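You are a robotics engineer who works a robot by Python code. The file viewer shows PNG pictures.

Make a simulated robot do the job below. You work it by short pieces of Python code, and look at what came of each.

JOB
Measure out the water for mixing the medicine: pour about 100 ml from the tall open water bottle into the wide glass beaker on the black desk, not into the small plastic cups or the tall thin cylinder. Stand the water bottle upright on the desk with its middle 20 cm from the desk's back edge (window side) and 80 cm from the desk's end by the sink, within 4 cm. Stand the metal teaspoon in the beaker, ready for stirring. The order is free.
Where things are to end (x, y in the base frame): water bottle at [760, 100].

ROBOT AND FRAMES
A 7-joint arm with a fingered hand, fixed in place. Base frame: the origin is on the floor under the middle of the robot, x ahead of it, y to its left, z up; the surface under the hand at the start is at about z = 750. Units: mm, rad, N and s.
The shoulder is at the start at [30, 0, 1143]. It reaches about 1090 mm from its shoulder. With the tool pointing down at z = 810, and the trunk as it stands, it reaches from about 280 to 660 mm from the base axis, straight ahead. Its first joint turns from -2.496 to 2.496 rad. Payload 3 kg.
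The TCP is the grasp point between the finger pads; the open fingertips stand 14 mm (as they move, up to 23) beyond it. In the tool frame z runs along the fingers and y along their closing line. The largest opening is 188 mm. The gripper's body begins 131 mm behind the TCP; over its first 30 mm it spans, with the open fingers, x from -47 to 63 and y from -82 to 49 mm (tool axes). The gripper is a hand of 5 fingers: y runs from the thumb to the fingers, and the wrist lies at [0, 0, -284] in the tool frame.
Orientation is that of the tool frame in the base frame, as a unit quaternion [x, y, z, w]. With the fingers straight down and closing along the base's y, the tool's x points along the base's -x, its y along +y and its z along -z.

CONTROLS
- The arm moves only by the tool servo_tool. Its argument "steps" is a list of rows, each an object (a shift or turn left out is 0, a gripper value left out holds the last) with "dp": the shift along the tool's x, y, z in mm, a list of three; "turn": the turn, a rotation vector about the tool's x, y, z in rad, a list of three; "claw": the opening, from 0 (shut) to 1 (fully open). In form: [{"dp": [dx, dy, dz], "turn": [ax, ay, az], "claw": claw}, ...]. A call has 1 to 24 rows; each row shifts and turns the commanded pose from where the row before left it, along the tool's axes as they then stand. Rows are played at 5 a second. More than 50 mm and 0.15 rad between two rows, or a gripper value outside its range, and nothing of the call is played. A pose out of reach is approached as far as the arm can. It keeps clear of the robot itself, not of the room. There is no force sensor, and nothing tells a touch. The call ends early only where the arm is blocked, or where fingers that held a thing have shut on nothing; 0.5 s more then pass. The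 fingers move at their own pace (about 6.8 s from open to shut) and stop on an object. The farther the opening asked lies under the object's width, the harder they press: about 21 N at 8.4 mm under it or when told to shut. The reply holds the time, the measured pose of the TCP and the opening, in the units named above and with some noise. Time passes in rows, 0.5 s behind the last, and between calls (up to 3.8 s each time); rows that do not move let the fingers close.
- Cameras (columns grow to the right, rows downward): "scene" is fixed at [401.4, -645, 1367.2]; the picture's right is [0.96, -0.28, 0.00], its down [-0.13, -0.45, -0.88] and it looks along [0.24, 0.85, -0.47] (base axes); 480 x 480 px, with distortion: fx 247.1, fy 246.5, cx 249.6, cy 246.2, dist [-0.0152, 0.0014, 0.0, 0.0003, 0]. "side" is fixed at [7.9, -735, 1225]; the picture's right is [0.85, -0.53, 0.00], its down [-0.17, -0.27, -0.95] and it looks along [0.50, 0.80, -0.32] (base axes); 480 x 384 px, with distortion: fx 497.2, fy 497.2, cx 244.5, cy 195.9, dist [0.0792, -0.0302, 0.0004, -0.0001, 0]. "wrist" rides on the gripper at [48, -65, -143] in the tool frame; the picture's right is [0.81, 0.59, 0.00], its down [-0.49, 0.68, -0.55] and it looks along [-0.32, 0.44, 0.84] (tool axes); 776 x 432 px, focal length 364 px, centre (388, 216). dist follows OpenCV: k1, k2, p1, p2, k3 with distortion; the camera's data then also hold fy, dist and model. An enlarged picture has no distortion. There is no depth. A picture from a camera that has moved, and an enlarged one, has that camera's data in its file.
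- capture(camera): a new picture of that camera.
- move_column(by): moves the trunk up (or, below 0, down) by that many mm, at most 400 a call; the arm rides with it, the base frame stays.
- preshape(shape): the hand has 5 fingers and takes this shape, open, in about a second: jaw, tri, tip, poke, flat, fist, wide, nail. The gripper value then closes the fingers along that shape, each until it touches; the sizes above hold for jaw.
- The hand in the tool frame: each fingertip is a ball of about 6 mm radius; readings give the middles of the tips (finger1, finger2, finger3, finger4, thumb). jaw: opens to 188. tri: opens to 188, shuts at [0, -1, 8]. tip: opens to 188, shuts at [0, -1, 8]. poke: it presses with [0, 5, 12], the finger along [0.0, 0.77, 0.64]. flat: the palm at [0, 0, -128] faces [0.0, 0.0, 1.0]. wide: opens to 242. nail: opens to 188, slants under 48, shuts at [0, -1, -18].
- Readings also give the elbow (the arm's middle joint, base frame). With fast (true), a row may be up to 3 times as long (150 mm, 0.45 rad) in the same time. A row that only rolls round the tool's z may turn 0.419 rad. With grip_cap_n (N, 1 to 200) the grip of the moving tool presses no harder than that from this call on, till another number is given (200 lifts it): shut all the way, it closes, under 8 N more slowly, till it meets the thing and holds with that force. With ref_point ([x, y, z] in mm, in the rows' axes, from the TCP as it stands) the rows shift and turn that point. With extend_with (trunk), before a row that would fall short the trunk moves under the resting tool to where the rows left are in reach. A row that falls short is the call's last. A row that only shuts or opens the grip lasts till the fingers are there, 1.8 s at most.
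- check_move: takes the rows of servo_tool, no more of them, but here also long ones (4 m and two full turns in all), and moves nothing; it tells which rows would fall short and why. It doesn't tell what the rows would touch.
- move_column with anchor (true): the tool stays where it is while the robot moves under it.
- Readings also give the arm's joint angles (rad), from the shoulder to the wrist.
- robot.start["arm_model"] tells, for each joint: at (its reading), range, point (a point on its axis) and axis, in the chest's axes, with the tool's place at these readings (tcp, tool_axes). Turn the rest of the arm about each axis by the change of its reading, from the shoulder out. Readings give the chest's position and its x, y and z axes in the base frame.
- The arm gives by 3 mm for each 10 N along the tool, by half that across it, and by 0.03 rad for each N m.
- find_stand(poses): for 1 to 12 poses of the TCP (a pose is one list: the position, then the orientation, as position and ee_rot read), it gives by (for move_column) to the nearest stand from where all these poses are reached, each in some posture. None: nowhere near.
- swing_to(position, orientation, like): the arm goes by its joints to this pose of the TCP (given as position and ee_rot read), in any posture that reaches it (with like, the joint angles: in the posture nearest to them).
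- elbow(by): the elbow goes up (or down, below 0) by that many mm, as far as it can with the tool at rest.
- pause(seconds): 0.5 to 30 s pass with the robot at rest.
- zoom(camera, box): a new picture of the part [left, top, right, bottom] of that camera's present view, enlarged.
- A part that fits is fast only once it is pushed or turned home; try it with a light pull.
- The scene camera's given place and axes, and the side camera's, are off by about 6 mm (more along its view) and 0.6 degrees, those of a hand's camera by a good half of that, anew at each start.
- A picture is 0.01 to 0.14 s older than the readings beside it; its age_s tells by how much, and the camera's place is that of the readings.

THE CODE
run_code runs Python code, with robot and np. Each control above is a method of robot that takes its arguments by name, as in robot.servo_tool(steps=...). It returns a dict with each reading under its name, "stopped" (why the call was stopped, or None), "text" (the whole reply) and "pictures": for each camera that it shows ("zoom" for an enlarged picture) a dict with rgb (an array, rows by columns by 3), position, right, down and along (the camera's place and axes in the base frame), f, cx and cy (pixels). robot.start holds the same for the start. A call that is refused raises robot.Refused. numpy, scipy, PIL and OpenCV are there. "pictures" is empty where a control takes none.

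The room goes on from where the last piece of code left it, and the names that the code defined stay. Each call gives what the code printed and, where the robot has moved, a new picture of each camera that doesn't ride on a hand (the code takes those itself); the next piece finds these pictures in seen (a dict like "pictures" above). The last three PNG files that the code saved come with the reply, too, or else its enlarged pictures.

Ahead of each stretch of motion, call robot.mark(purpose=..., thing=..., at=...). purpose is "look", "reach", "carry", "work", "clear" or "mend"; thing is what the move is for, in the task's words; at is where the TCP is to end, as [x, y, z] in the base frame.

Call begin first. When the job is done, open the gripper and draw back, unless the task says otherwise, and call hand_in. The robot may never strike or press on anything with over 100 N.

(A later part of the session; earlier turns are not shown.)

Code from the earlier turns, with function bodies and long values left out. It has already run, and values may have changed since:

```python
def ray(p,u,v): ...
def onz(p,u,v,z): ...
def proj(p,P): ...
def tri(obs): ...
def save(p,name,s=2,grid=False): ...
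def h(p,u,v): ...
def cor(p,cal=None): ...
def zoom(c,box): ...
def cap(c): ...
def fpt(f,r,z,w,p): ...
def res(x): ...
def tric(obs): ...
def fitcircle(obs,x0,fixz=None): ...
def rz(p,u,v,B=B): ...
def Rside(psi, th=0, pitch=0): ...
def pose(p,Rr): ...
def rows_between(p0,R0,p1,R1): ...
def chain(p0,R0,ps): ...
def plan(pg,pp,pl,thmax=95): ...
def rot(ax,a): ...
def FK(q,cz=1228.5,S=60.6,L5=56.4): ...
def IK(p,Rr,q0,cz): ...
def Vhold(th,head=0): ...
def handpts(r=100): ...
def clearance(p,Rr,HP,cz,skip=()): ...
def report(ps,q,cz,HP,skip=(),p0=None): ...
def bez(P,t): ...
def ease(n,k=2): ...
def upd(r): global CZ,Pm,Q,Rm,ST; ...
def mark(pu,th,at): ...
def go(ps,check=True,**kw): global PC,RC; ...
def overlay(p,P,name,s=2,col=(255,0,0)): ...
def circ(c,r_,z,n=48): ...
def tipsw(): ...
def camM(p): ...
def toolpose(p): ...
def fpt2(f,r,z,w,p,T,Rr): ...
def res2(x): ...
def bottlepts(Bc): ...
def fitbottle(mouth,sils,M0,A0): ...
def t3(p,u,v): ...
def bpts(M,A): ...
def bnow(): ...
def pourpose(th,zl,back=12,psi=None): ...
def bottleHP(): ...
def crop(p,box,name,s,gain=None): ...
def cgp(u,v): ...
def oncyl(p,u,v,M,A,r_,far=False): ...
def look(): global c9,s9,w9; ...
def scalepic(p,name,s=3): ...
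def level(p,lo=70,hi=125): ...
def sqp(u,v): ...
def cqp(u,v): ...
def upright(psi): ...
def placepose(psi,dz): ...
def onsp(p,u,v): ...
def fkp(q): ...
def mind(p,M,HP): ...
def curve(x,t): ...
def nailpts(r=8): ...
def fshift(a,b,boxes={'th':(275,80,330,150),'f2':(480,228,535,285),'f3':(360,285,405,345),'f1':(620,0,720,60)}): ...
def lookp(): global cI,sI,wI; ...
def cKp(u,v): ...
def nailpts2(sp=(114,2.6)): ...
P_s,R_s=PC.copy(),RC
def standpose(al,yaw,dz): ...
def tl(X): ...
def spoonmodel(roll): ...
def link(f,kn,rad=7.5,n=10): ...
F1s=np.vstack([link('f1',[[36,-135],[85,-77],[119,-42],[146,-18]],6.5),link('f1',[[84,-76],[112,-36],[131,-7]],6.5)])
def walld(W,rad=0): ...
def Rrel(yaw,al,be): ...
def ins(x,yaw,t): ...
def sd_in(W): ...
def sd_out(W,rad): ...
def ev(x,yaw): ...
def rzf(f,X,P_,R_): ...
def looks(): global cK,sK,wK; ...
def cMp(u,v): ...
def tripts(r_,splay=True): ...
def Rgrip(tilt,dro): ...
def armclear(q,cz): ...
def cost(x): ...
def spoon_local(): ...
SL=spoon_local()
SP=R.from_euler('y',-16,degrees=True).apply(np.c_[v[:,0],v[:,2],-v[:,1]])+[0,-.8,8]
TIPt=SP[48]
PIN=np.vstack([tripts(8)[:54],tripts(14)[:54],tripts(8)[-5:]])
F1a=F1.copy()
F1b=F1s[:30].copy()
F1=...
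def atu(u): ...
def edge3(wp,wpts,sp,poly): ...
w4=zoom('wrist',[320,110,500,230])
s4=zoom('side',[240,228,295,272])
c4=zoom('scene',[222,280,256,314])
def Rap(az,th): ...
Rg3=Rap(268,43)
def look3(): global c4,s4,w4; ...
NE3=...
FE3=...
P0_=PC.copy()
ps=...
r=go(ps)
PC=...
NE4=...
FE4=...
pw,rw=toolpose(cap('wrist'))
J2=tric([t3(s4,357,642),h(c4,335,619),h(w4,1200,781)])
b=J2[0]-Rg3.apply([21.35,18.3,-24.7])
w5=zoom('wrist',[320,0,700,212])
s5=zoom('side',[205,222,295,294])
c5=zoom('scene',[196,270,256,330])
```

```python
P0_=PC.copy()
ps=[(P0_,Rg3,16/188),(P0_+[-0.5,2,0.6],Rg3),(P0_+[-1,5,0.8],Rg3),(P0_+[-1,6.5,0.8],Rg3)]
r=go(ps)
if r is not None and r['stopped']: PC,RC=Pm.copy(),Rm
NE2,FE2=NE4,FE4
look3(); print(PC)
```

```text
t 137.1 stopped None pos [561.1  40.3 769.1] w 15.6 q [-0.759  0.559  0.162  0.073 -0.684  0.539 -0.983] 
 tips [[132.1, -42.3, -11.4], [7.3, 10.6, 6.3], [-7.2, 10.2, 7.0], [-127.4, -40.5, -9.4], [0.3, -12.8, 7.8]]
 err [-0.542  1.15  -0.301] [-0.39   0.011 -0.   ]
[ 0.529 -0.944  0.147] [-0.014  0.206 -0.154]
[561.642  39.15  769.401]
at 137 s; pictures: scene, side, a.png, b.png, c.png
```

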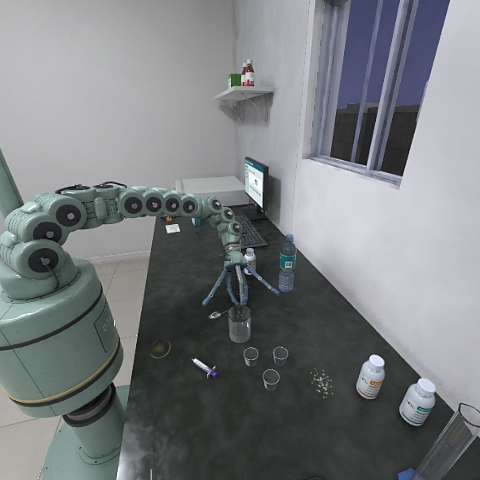

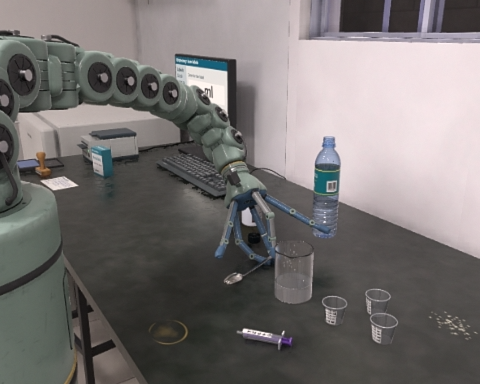

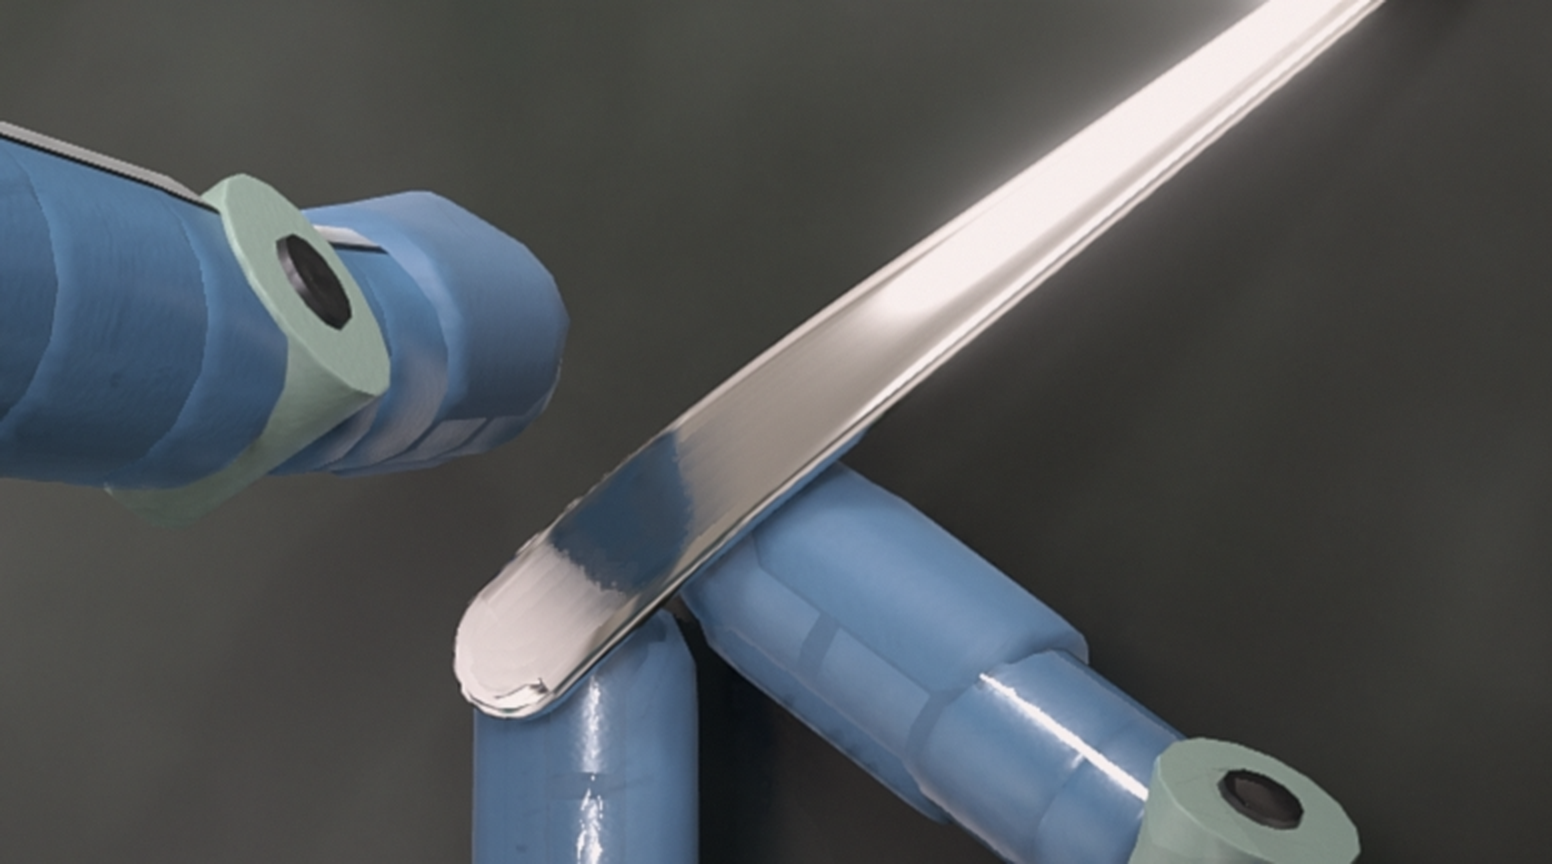

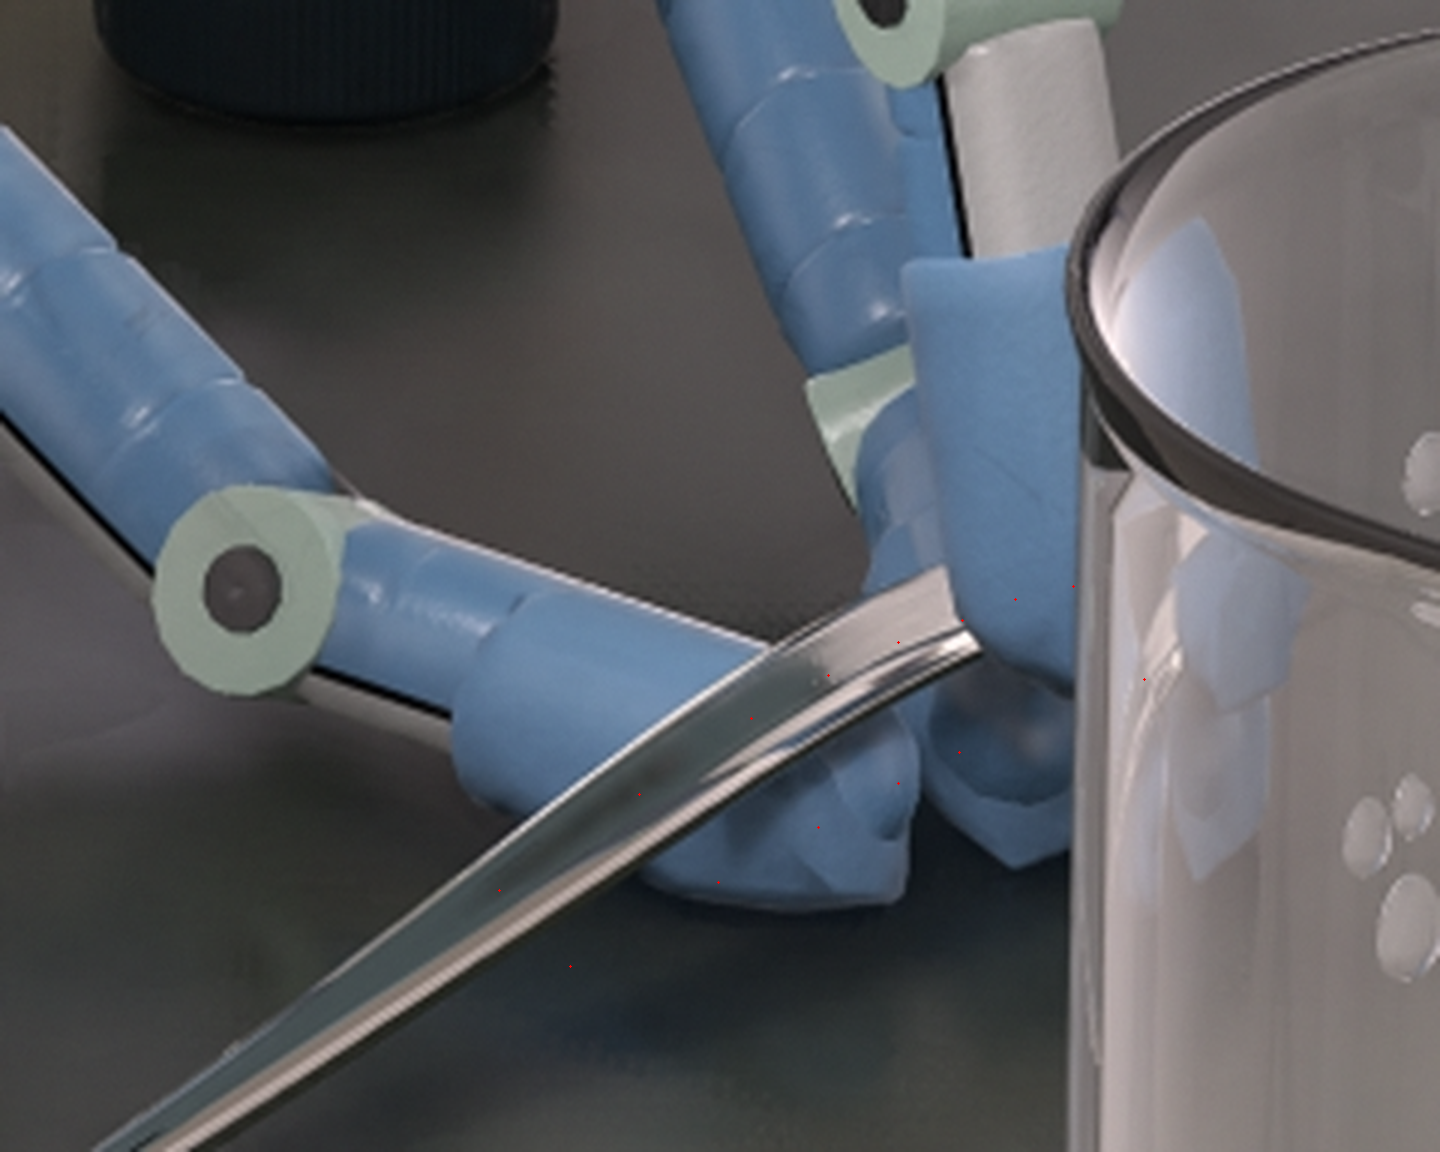

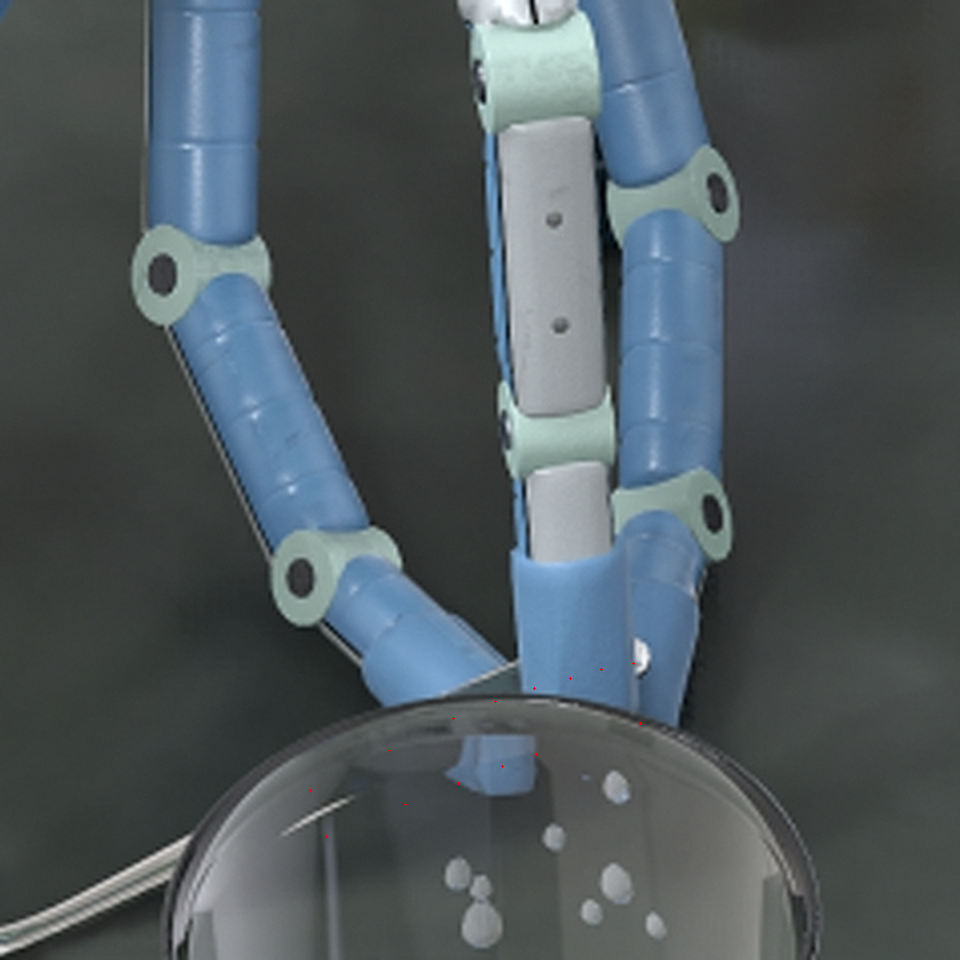

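```python
NE5=edge3(w4,[(545,709),(590,668),(640,623),(700,572),(760,521),(835,461),(950,360),(1100,238)],s4,np.array([(1080,525),(1010,540),(945,566),(890,587),(830,614),(770,650),(700,693),(620,752),(530,818),(420,905)])*2/3)
FE5=edge3(w4,[(480,590),(530,540),(600,478),(670,424),(760,357),(900,255),(1050,150)],s4,np.array([(1100,595),(980,651),(900,695),(820,744),(740,796),(650,860),(550,930),(400,1025),(250,1117)])*2/3)
pw,rw=toolpose(cap('wrist'))
print(NE5);print(FE5); print(rw.inv().apply(NE5-pw)); print(rw.inv().apply(FE5-pw))
J2=tric([t3(s4,242,588),h(c4,301,577),h(w4,1261,798)]); print('f2 joint',J2)
b=J2[0]-Rg3.apply([21.35,18.3,-24.7]); print(b,rw.inv().apply(b-pw))
print('end',onz(cor(c4),651/2,657/2,766))
```

```text
[[569.248  44.937 766.8  ]
 [565.375  44.304 766.8  ]
 [561.112  43.682 766.9  ]
 [556.278  42.941 766.6  ]
 [551.596  42.04  765.9  ]
 [545.922  41.074 764.9  ]
 [537.07   38.948 763.   ]
 [525.894  36.577 760.2  ]]
[[569.517  35.788 767.1  ]
 [565.043  34.834 767.   ]
 [559.181  33.849 766.6  ]
 [553.765  33.091 765.7  ]
 [546.964  32.189 764.4  ]
 [536.629  30.638 761.8  ]
 [525.738  29.213 759.   ]]
[[-7.438  5.73  -2.653]
 [-3.589  5.226 -2.08 ]
 [ 0.651  4.647 -1.572]
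 [ 5.456  4.271 -0.688]
 [10.102  4.084  0.578]
 [15.735  4.054  2.125]
 [24.502  3.837  5.222]
 [35.578  4.071  9.174]]
[[-8.014 -0.687  3.855]
 [-3.575 -1.347  4.749]
 [ 2.248 -1.835  5.907]
 [ 7.631 -1.793  7.226]
 [14.392 -1.581  8.96 ]
 [24.656 -0.922 12.151]
 [35.48  -0.042 15.4  ]]
f2 joint (array([534.433,  71.887, 762.311]), [0.2, 0.2, 0.0])
[554.704  40.616 758.849] [6.914 8.361 6.319]
end [573.855  40.159 766.   ]
at 137 s; pictures: none, as the robot has not moved
```

```python
P0_=PC.copy()
ps=[(P0_+[-0.2,0.8,-1.0],Rg3),(P0_+[-0.8,3,-1.2],Rg3),(P0_+[-1.5,5.7,-1.2],Rg3),(P0_+[-1.8,7.0,-1.2],Rg3)]
r=go(ps)
if r is not None and r['stopped']: PC,RC=Pm.copy(),Rm
NE2,FE2=NE5,FE5
look3(); print(PC)
```

```text
t 138.4 stopped None pos [559.2  45.6 769.4] w 16.5 q [-0.761  0.56   0.155  0.07  -0.679  0.545 -0.974] 
 tips [[132.1, -42.6, -11.9], [7.3, 10.6, 6.3], [-7.2, 10.2, 7.0], [-124.9, -41.1, -7.6], [0.3, -12.8, 7.8]]
 err [-0.642 -0.55   1.199] [-0.388  0.116 -0.046]
[0.237 0.221 0.039] [-0.405 -0.329  1.238]
[559.842  46.15  768.201]
at 138 s; pictures: scene, side, a.png, b.png, c.png
```

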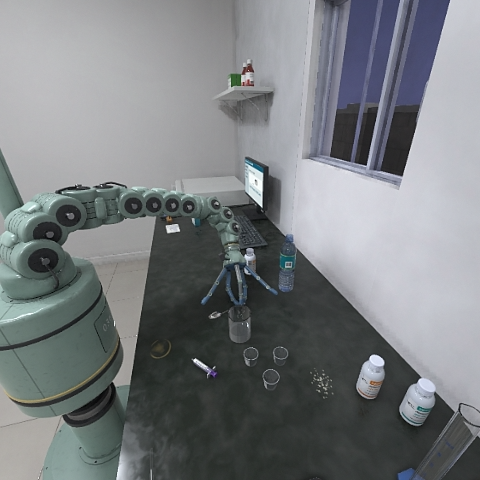

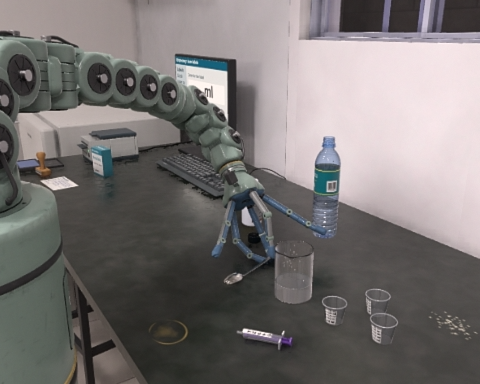

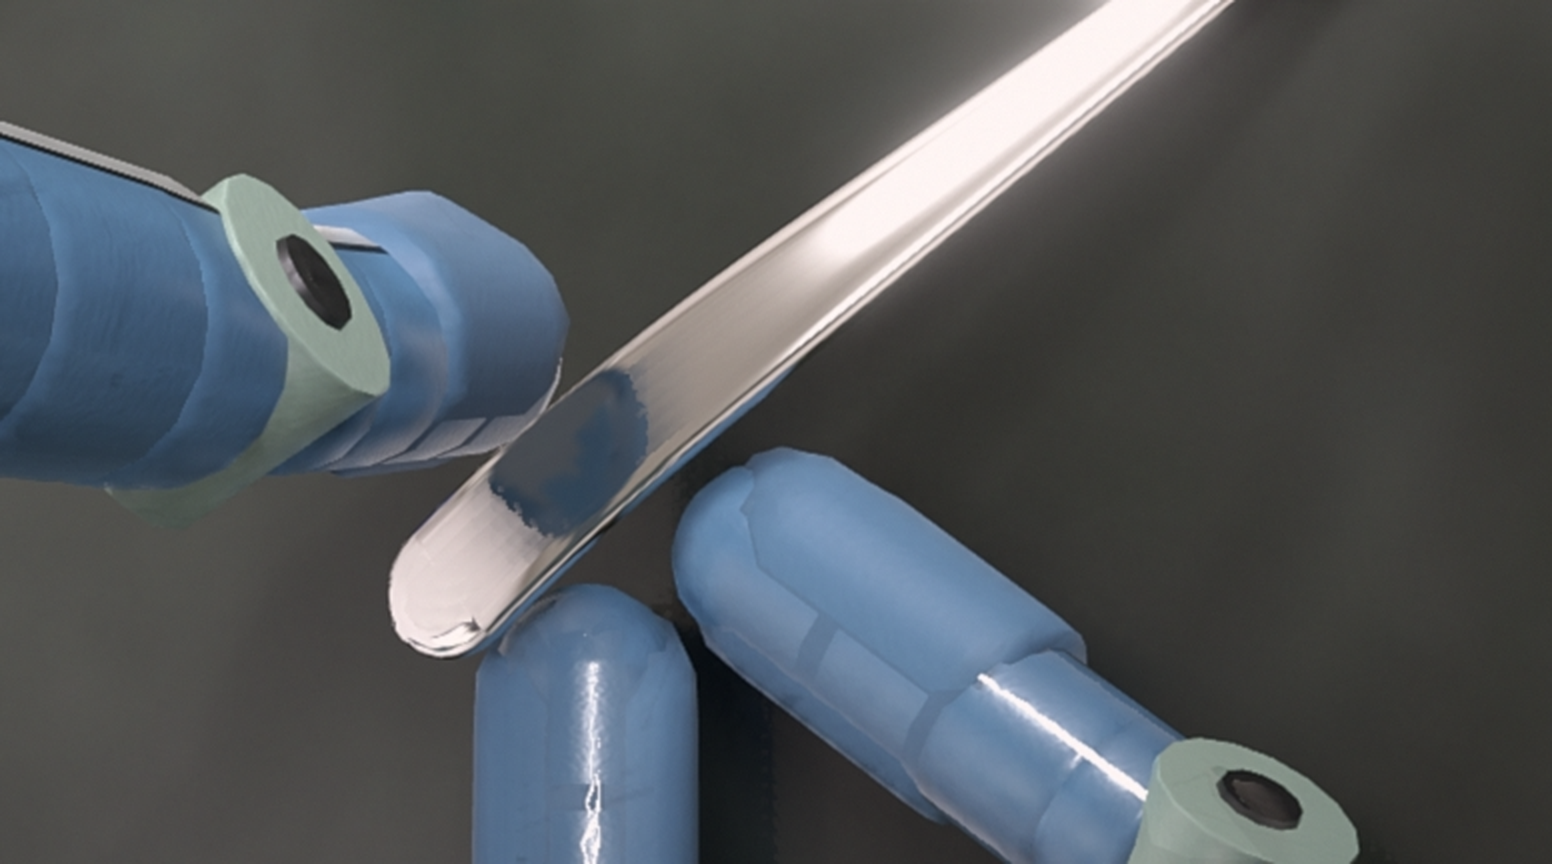

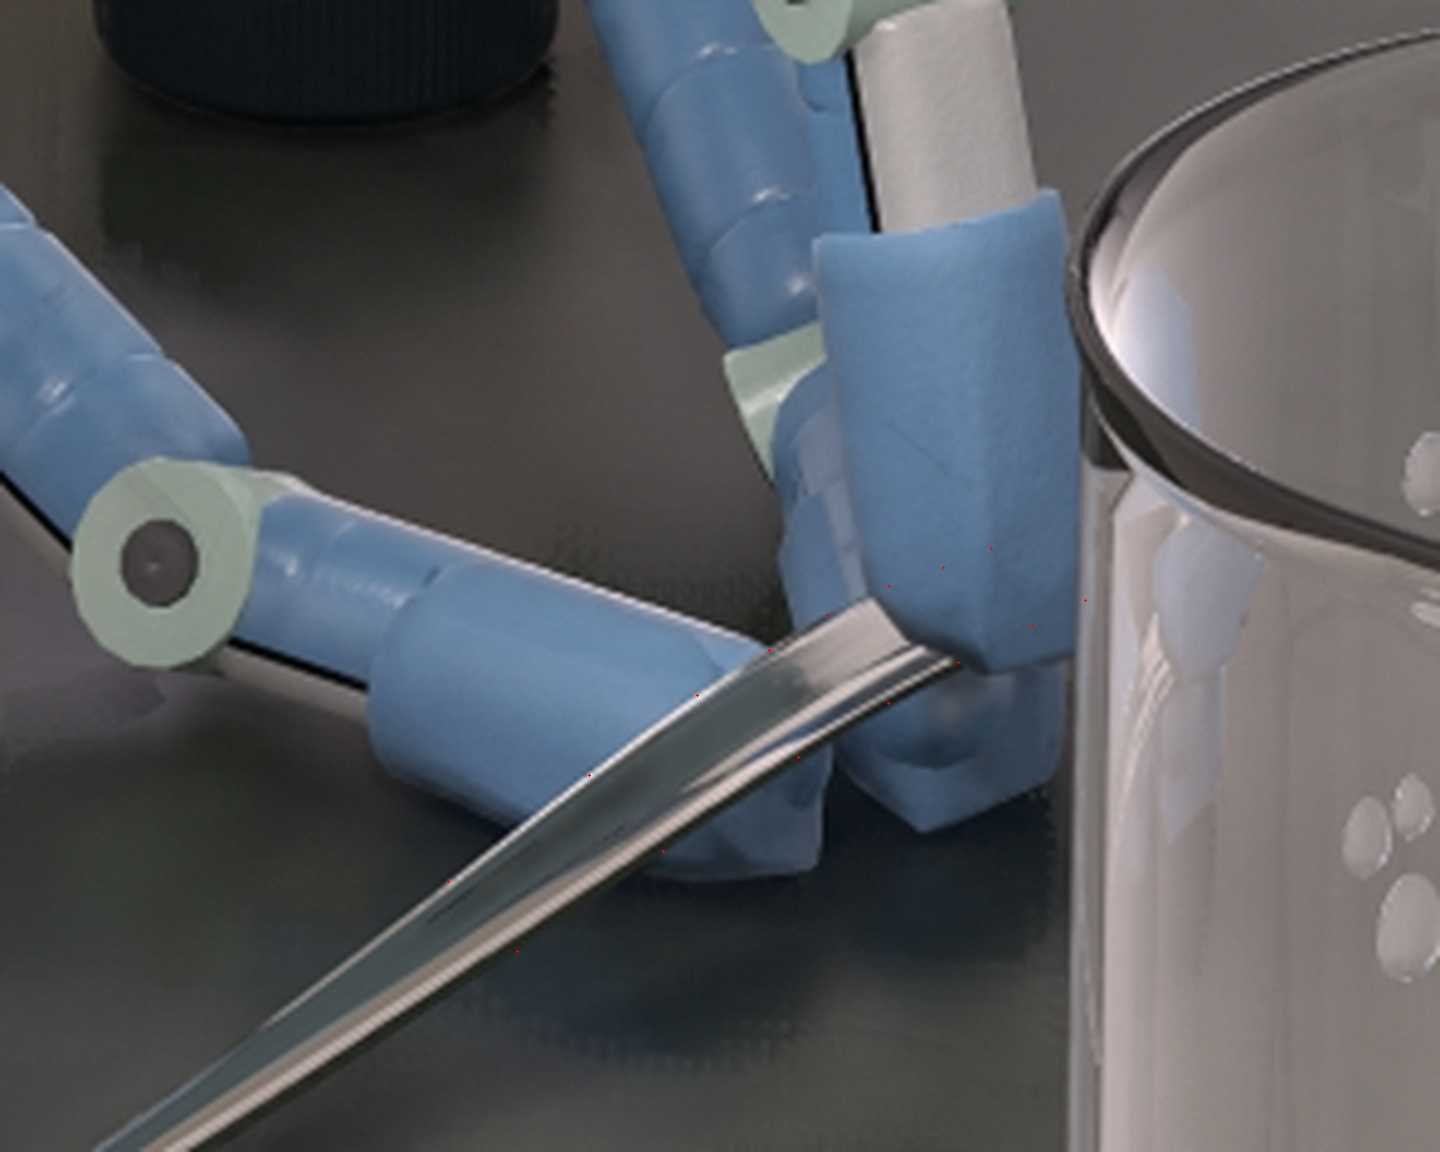

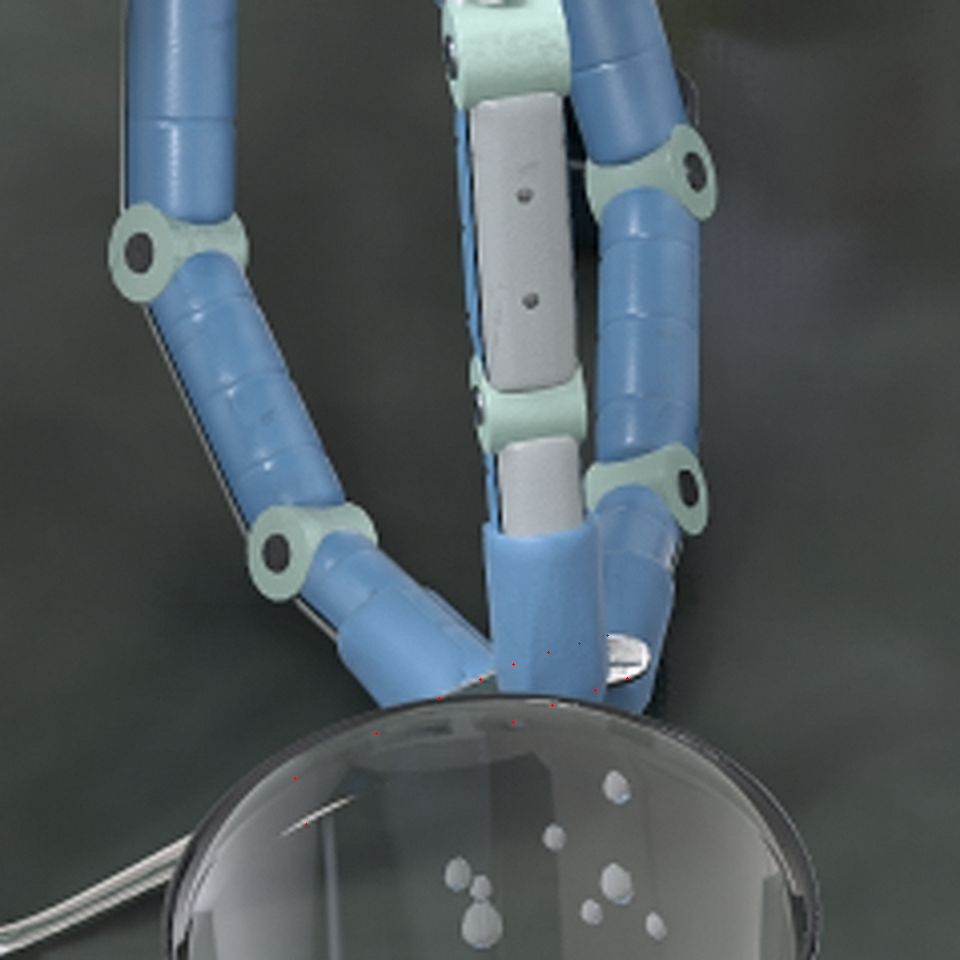

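```python
r=upd(robot.servo_tool(steps=[{'claw':0.0}],grip_cap_n=7))
look3()
```

```text
t 140.0 stopped None pos [559.6  47.8 768.1] w 0.8 q [-0.761  0.562  0.154  0.068 -0.675  0.543 -0.976] 
 tips [[116.3, -37.9, -2.2], [3.5, 5.1, 8.2], [-4.9, 6.2, 6.8], [-116.9, -38.2, -2.4], [0.3, -4.9, 8.4]]
[-0.48  -1.199 -1.157] [-0.722  0.451 -1.258]
at 140 s; pictures: scene, side, a.png, b.png, c.png
```

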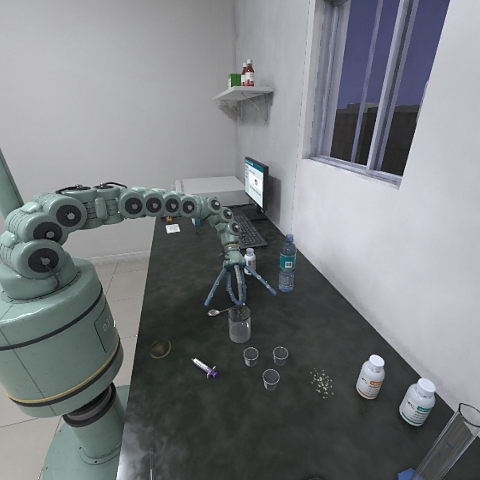

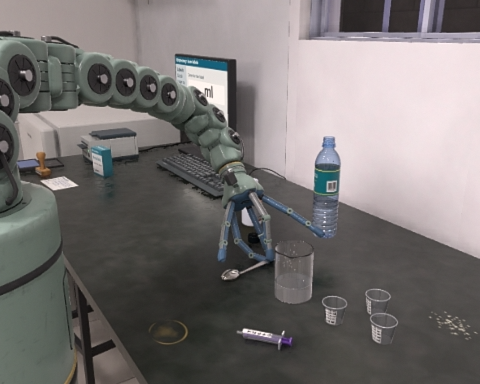

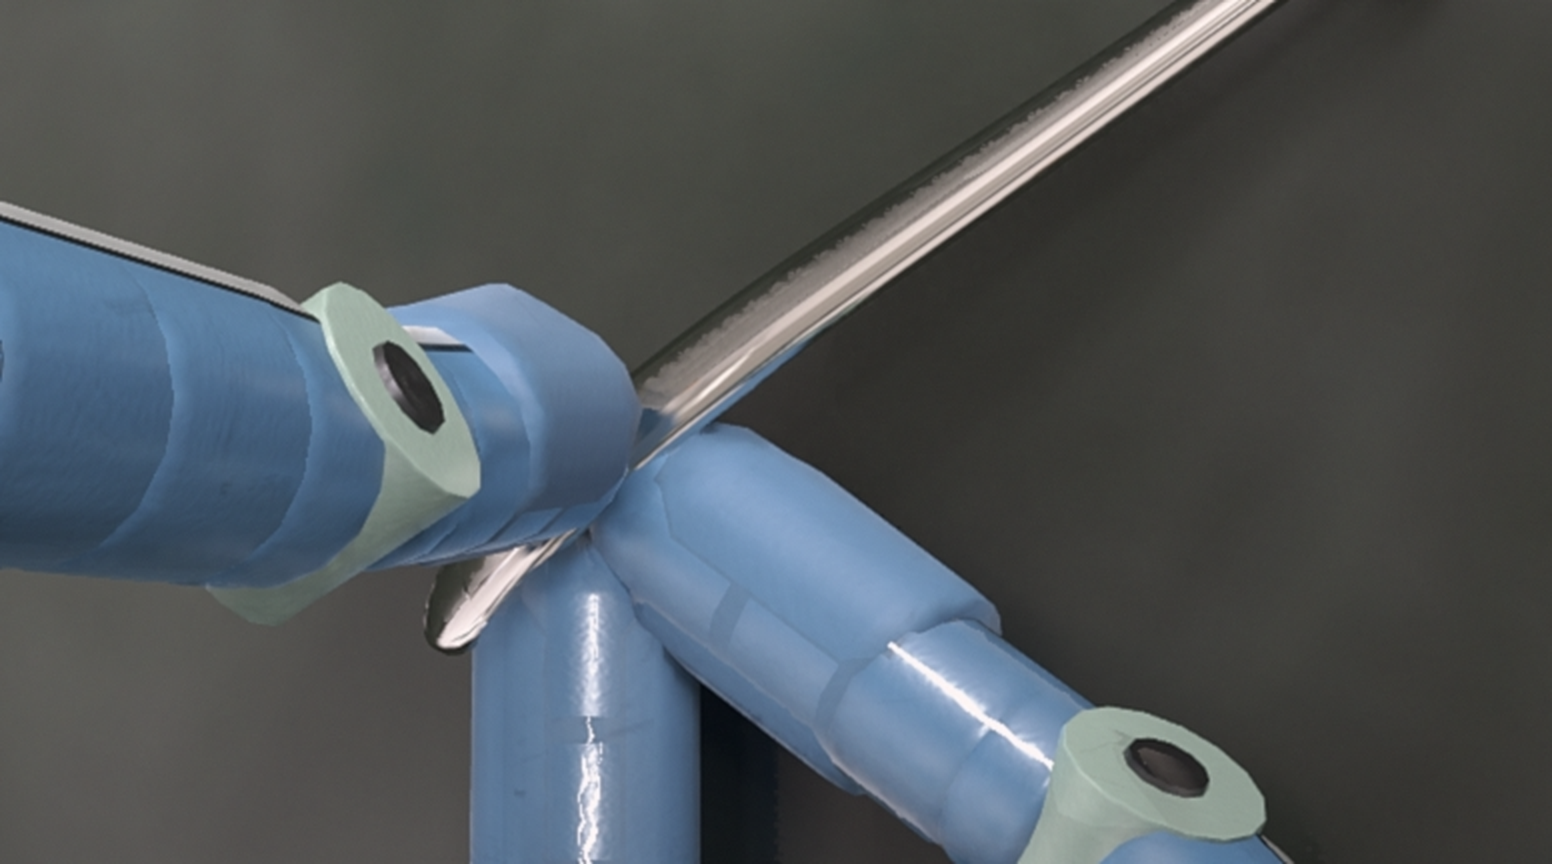

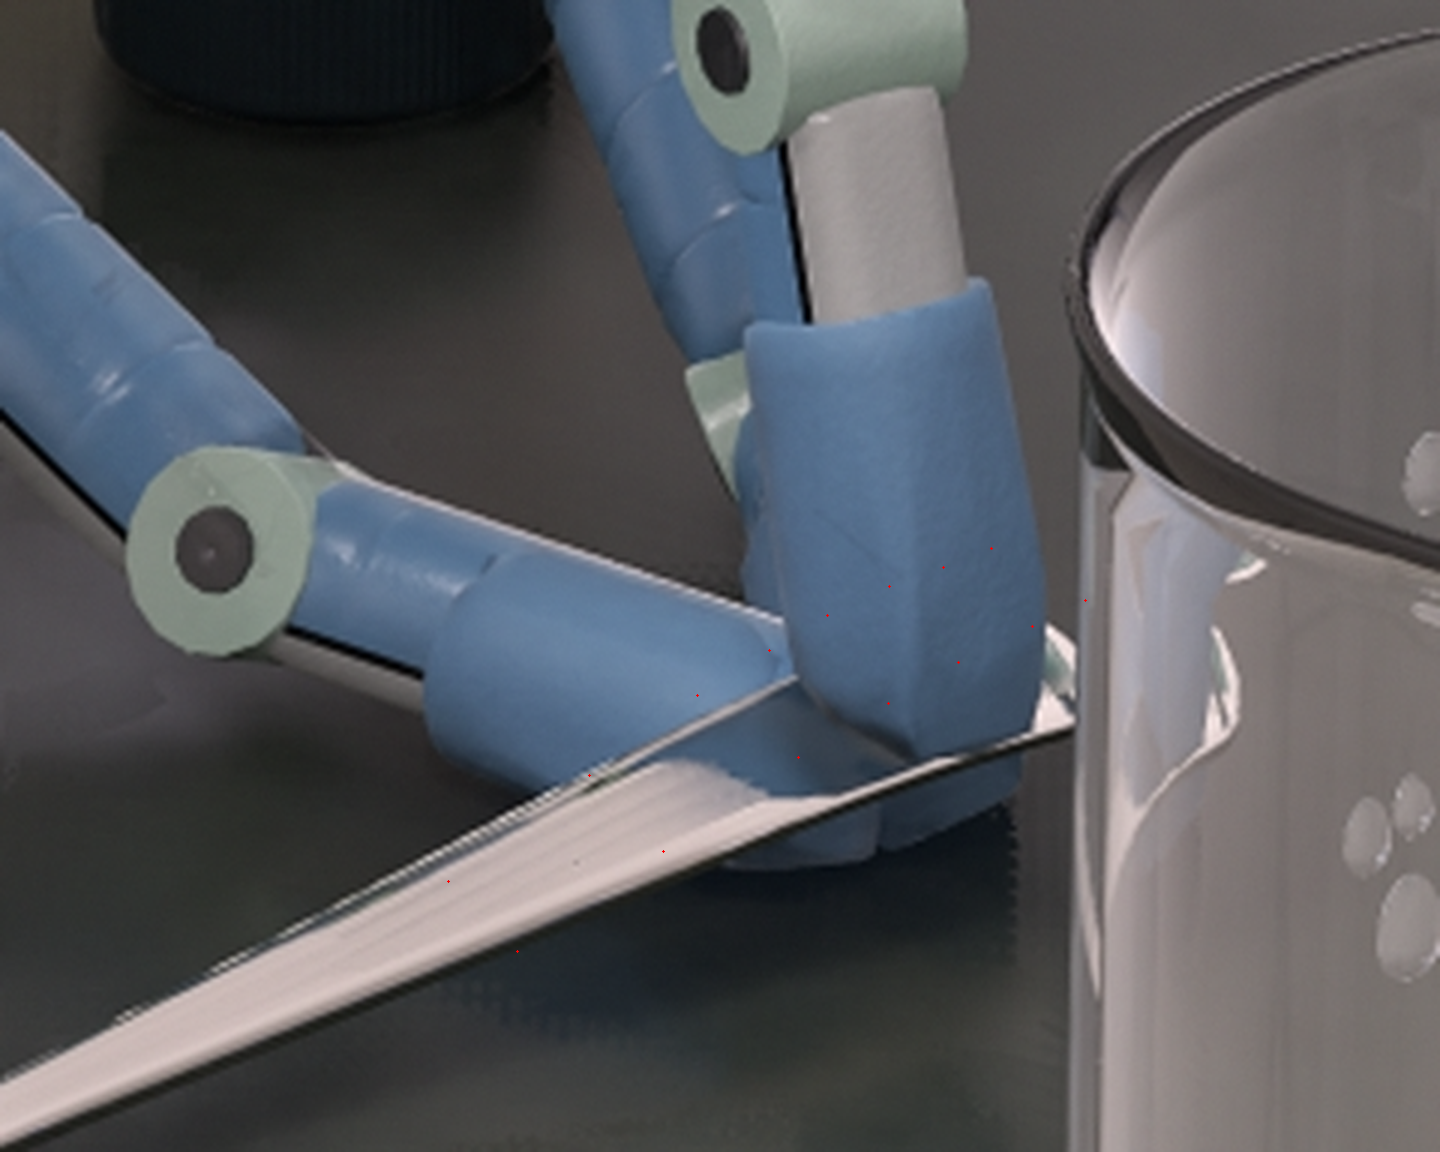

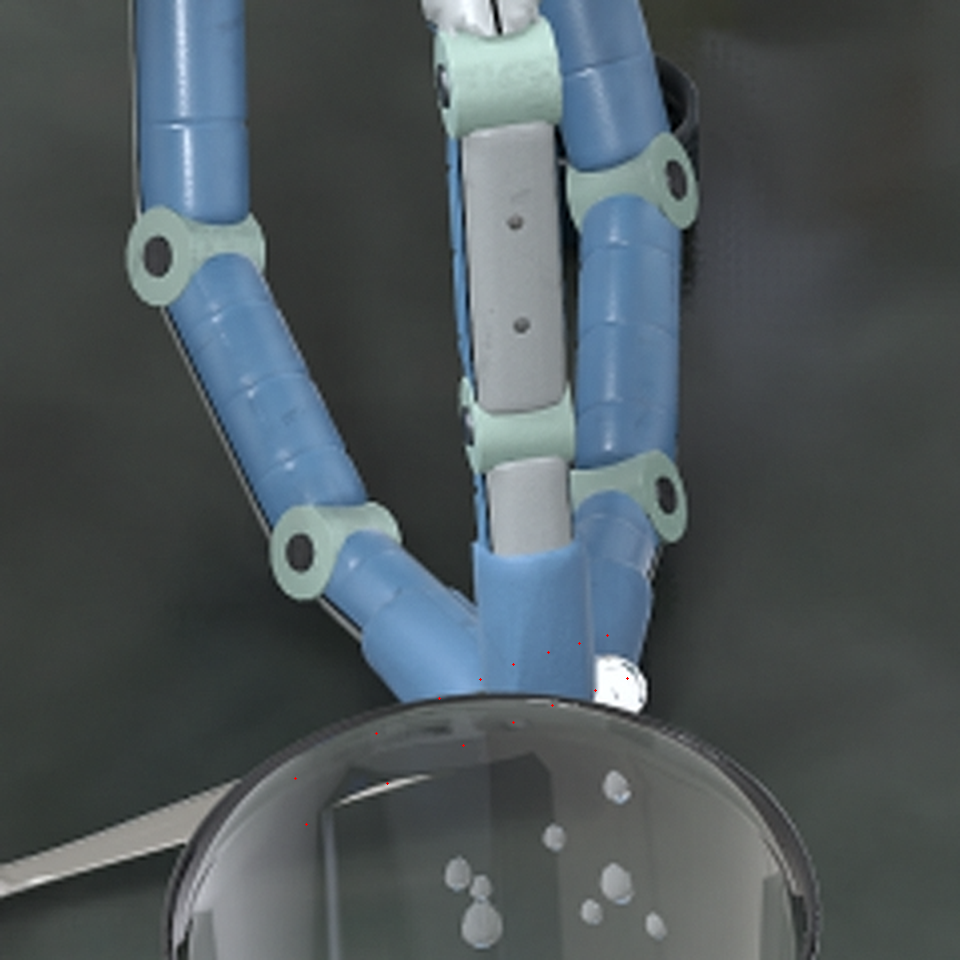

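```python
NE6=edge3(w4,[(660,445),(720,398),(800,334),(900,258),(1000,185),(1100,115)],s4,np.array([(950,620),(795,678),(720,711),(640,749),(560,787),(450,845),(330,905),(200,977),(100,1028),(0,1082)])*2/3)
FE6=edge3(w4,[(635,370),(700,318),(800,243),(900,175),(1000,108)],s4,np.array([(1075,725),(1000,748),(920,775),(840,808),(720,860),(600,912),(450,968),(300,1027),(150,1087),(0,1150)])*2/3)
pw,rw=toolpose(cap('wrist'))
print(rw.inv().apply(NE6-pw)); print(rw.inv().apply(FE6-pw))
J2=tric([t3(s4,214,549),h(c4,300,552),h(w4,1167,767)]); print('f2 joint',J2)
b=J2[0]-Rg3.apply([21.35,18.3,-24.7]); print(b,rw.inv().apply(b-pw))
w5=zoom('wrist',[320,0,700,212]); save(w5,'a.png',2)
s5=zoom('side',[205,222,295,294]); save(s5,'b.png',2)
c5=zoom('scene',[196,270,256,330]); save(c5,'c.png',2)
wgrip=w4
```

```text
[[ 6.617 -1.484  5.985]
 [11.298 -1.631  6.762]
 [17.502 -1.886  7.814]
 [24.972 -1.93   9.234]
 [32.232 -1.812 10.625]
 [39.3   -1.536 11.991]]
[[ 6.089 -3.333 14.469]
 [11.42  -3.579 15.211]
 [19.283 -3.654 16.372]
 [26.792 -3.443 17.222]
 [34.136 -3.232 17.922]]
f2 joint (array([535.053,  75.604, 763.285]), [0.3, 0.3, 0.2])
[555.324  44.333 759.824] [3.692 3.621 6.595]
at 140 s; pictures: a.png, b.png, c.png
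```

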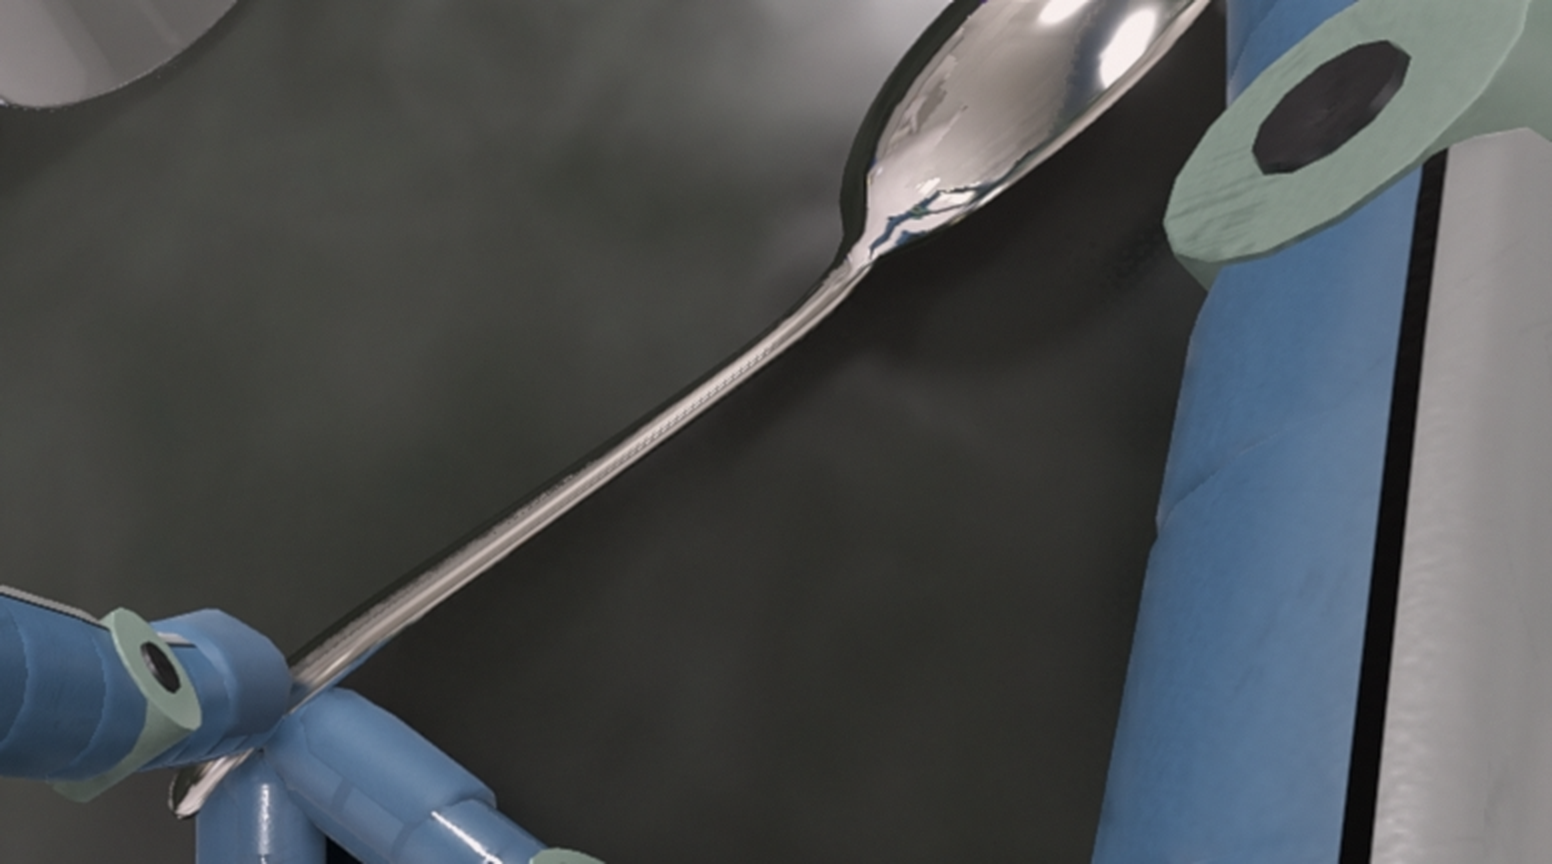

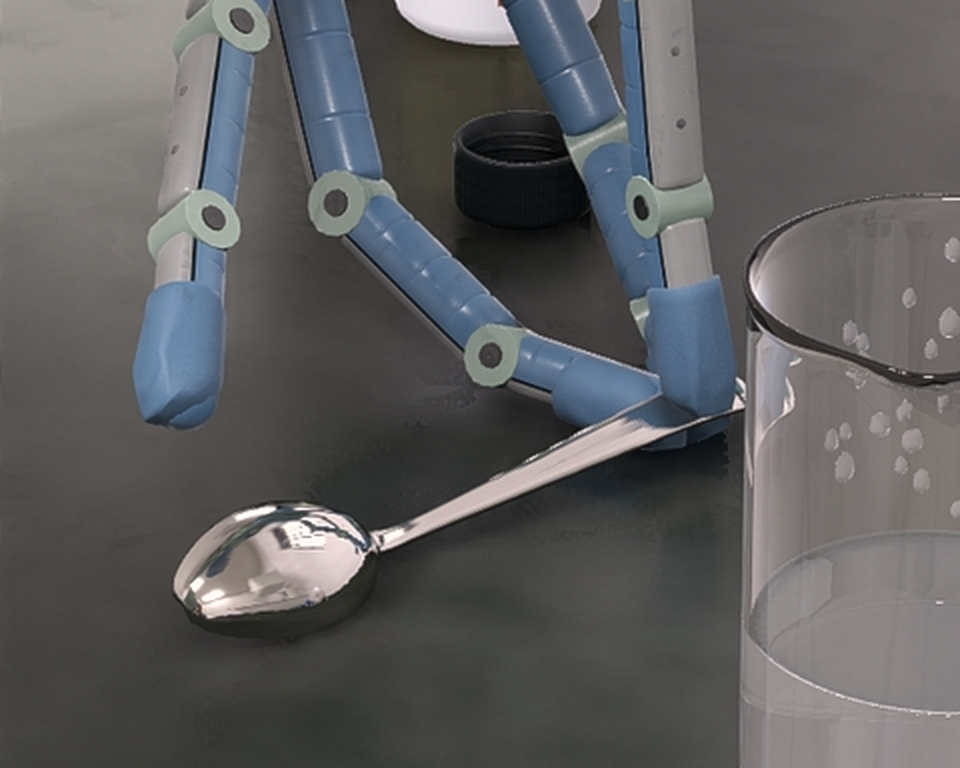

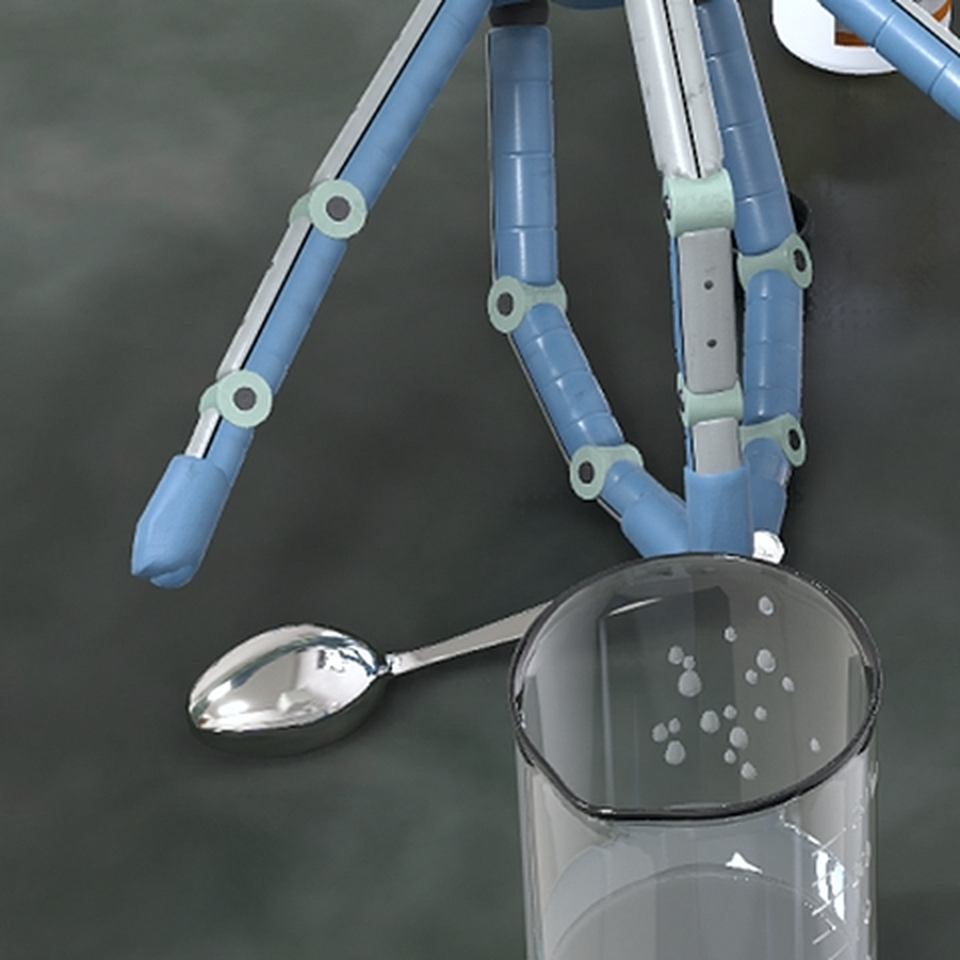

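```python
nk=tric([h(w5,857,257),h(s5,378,541),h(c5,388,662)]); tp=tric([h(s5,180,605),h(c5,188,727)])
print(nk,tp)
nkt=rw.inv().apply(nk[0]-pw); tpt=rw.inv().apply(tp[0]-pw); print(nkt,tpt)
print(np.round(SP[:48:2],1)); print(np.round(SP[1:48:2],1)); print(TIPt, SL if len(SL)<30 else len(SL))
print(PIN.shape,F1a.shape,F1b.shape,F1s.shape,F1.shape); print(np.round(F1a[-1]),np.round(F1b[-1]),np.round(F1s[-1]))
print(R_s.as_matrix())
```

```text
(array([481.051,  31.767, 756.49 ]), [0.3, 0.9, 0.7]) (array([435.084,  22.835, 758.901]), [0.8, 0.8])
[77.512 -3.832 20.032] [123.18  -12.515  26.16 ]
[[-18.6   1.8   0.6]
 [-14.3   1.1   0.1]
 [-10.2   0.3   0. ]
 [ -6.4  -0.5   1.3]
 [ -2.6  -0.7   2.5]
 [  1.2  -0.8   3.7]
 [  5.   -0.7   5. ]
 [  8.9  -0.2   6.2]
 [ 12.7   0.3   7.5]
 [ 16.6   0.8   8.8]
 [ 20.4   1.5  10. ]
 [ 24.3   2.1  11.3]
 [ 28.1   2.7  12.6]
 [ 31.9   3.4  13.8]
 [ 35.8   4.   15.1]
 [ 39.6   4.6  16.4]
 [ 43.5   5.3  17.6]
 [ 47.3   5.8  18.9]
 [ 51.2   6.3  20.2]
 [ 55.    6.8  21.4]
 [ 58.8   7.3  22.7]
 [ 62.8   7.5  23.6]
 [ 66.7   7.6  24.4]
 [ 70.6   6.8  25.3]]
[[-19.7   1.8   4.4]
 [-16.3   1.1   7.1]
 [-12.8   0.3   9.4]
 [ -9.   -0.5  10.3]
 [ -5.1  -0.7  11.3]
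 [ -1.2  -0.8  12.3]
 [  2.7  -0.7  13.2]
 [  6.6  -0.2  14.2]
 [ 10.5   0.3  15.2]
 [ 14.4   0.8  16.1]
 [ 18.4   1.5  17.1]
 [ 22.3   2.1  18.1]
 [ 26.2   2.7  19. ]
 [ 30.2   3.4  20. ]
 [ 34.1   4.   21. ]
 [ 38.    4.6  21.9]
 [ 42.    5.3  22.9]
 [ 45.9   5.8  23.8]
 [ 49.8   6.3  24.8]
 [ 53.8   6.8  25.8]
 [ 57.7   7.3  26.7]
 [ 61.5   7.5  28.1]
 [ 65.3   7.6  29.4]
 [ 69.    6.8  30.7]]
[115.852   4.051  41.22 ] 120
(113, 4) (30, 4) (30, 4) (50, 4) (30, 4)
[110. -36.   2.   8.] [139. -45. -18.   6.] [125. -40.  -7.   6.]
[[-0.01 -1.    0.  ]
 [-1.    0.01  0.  ]
 [-0.    0.   -1.  ]]
at 140 s; pictures: none, as the robot has not moved
```

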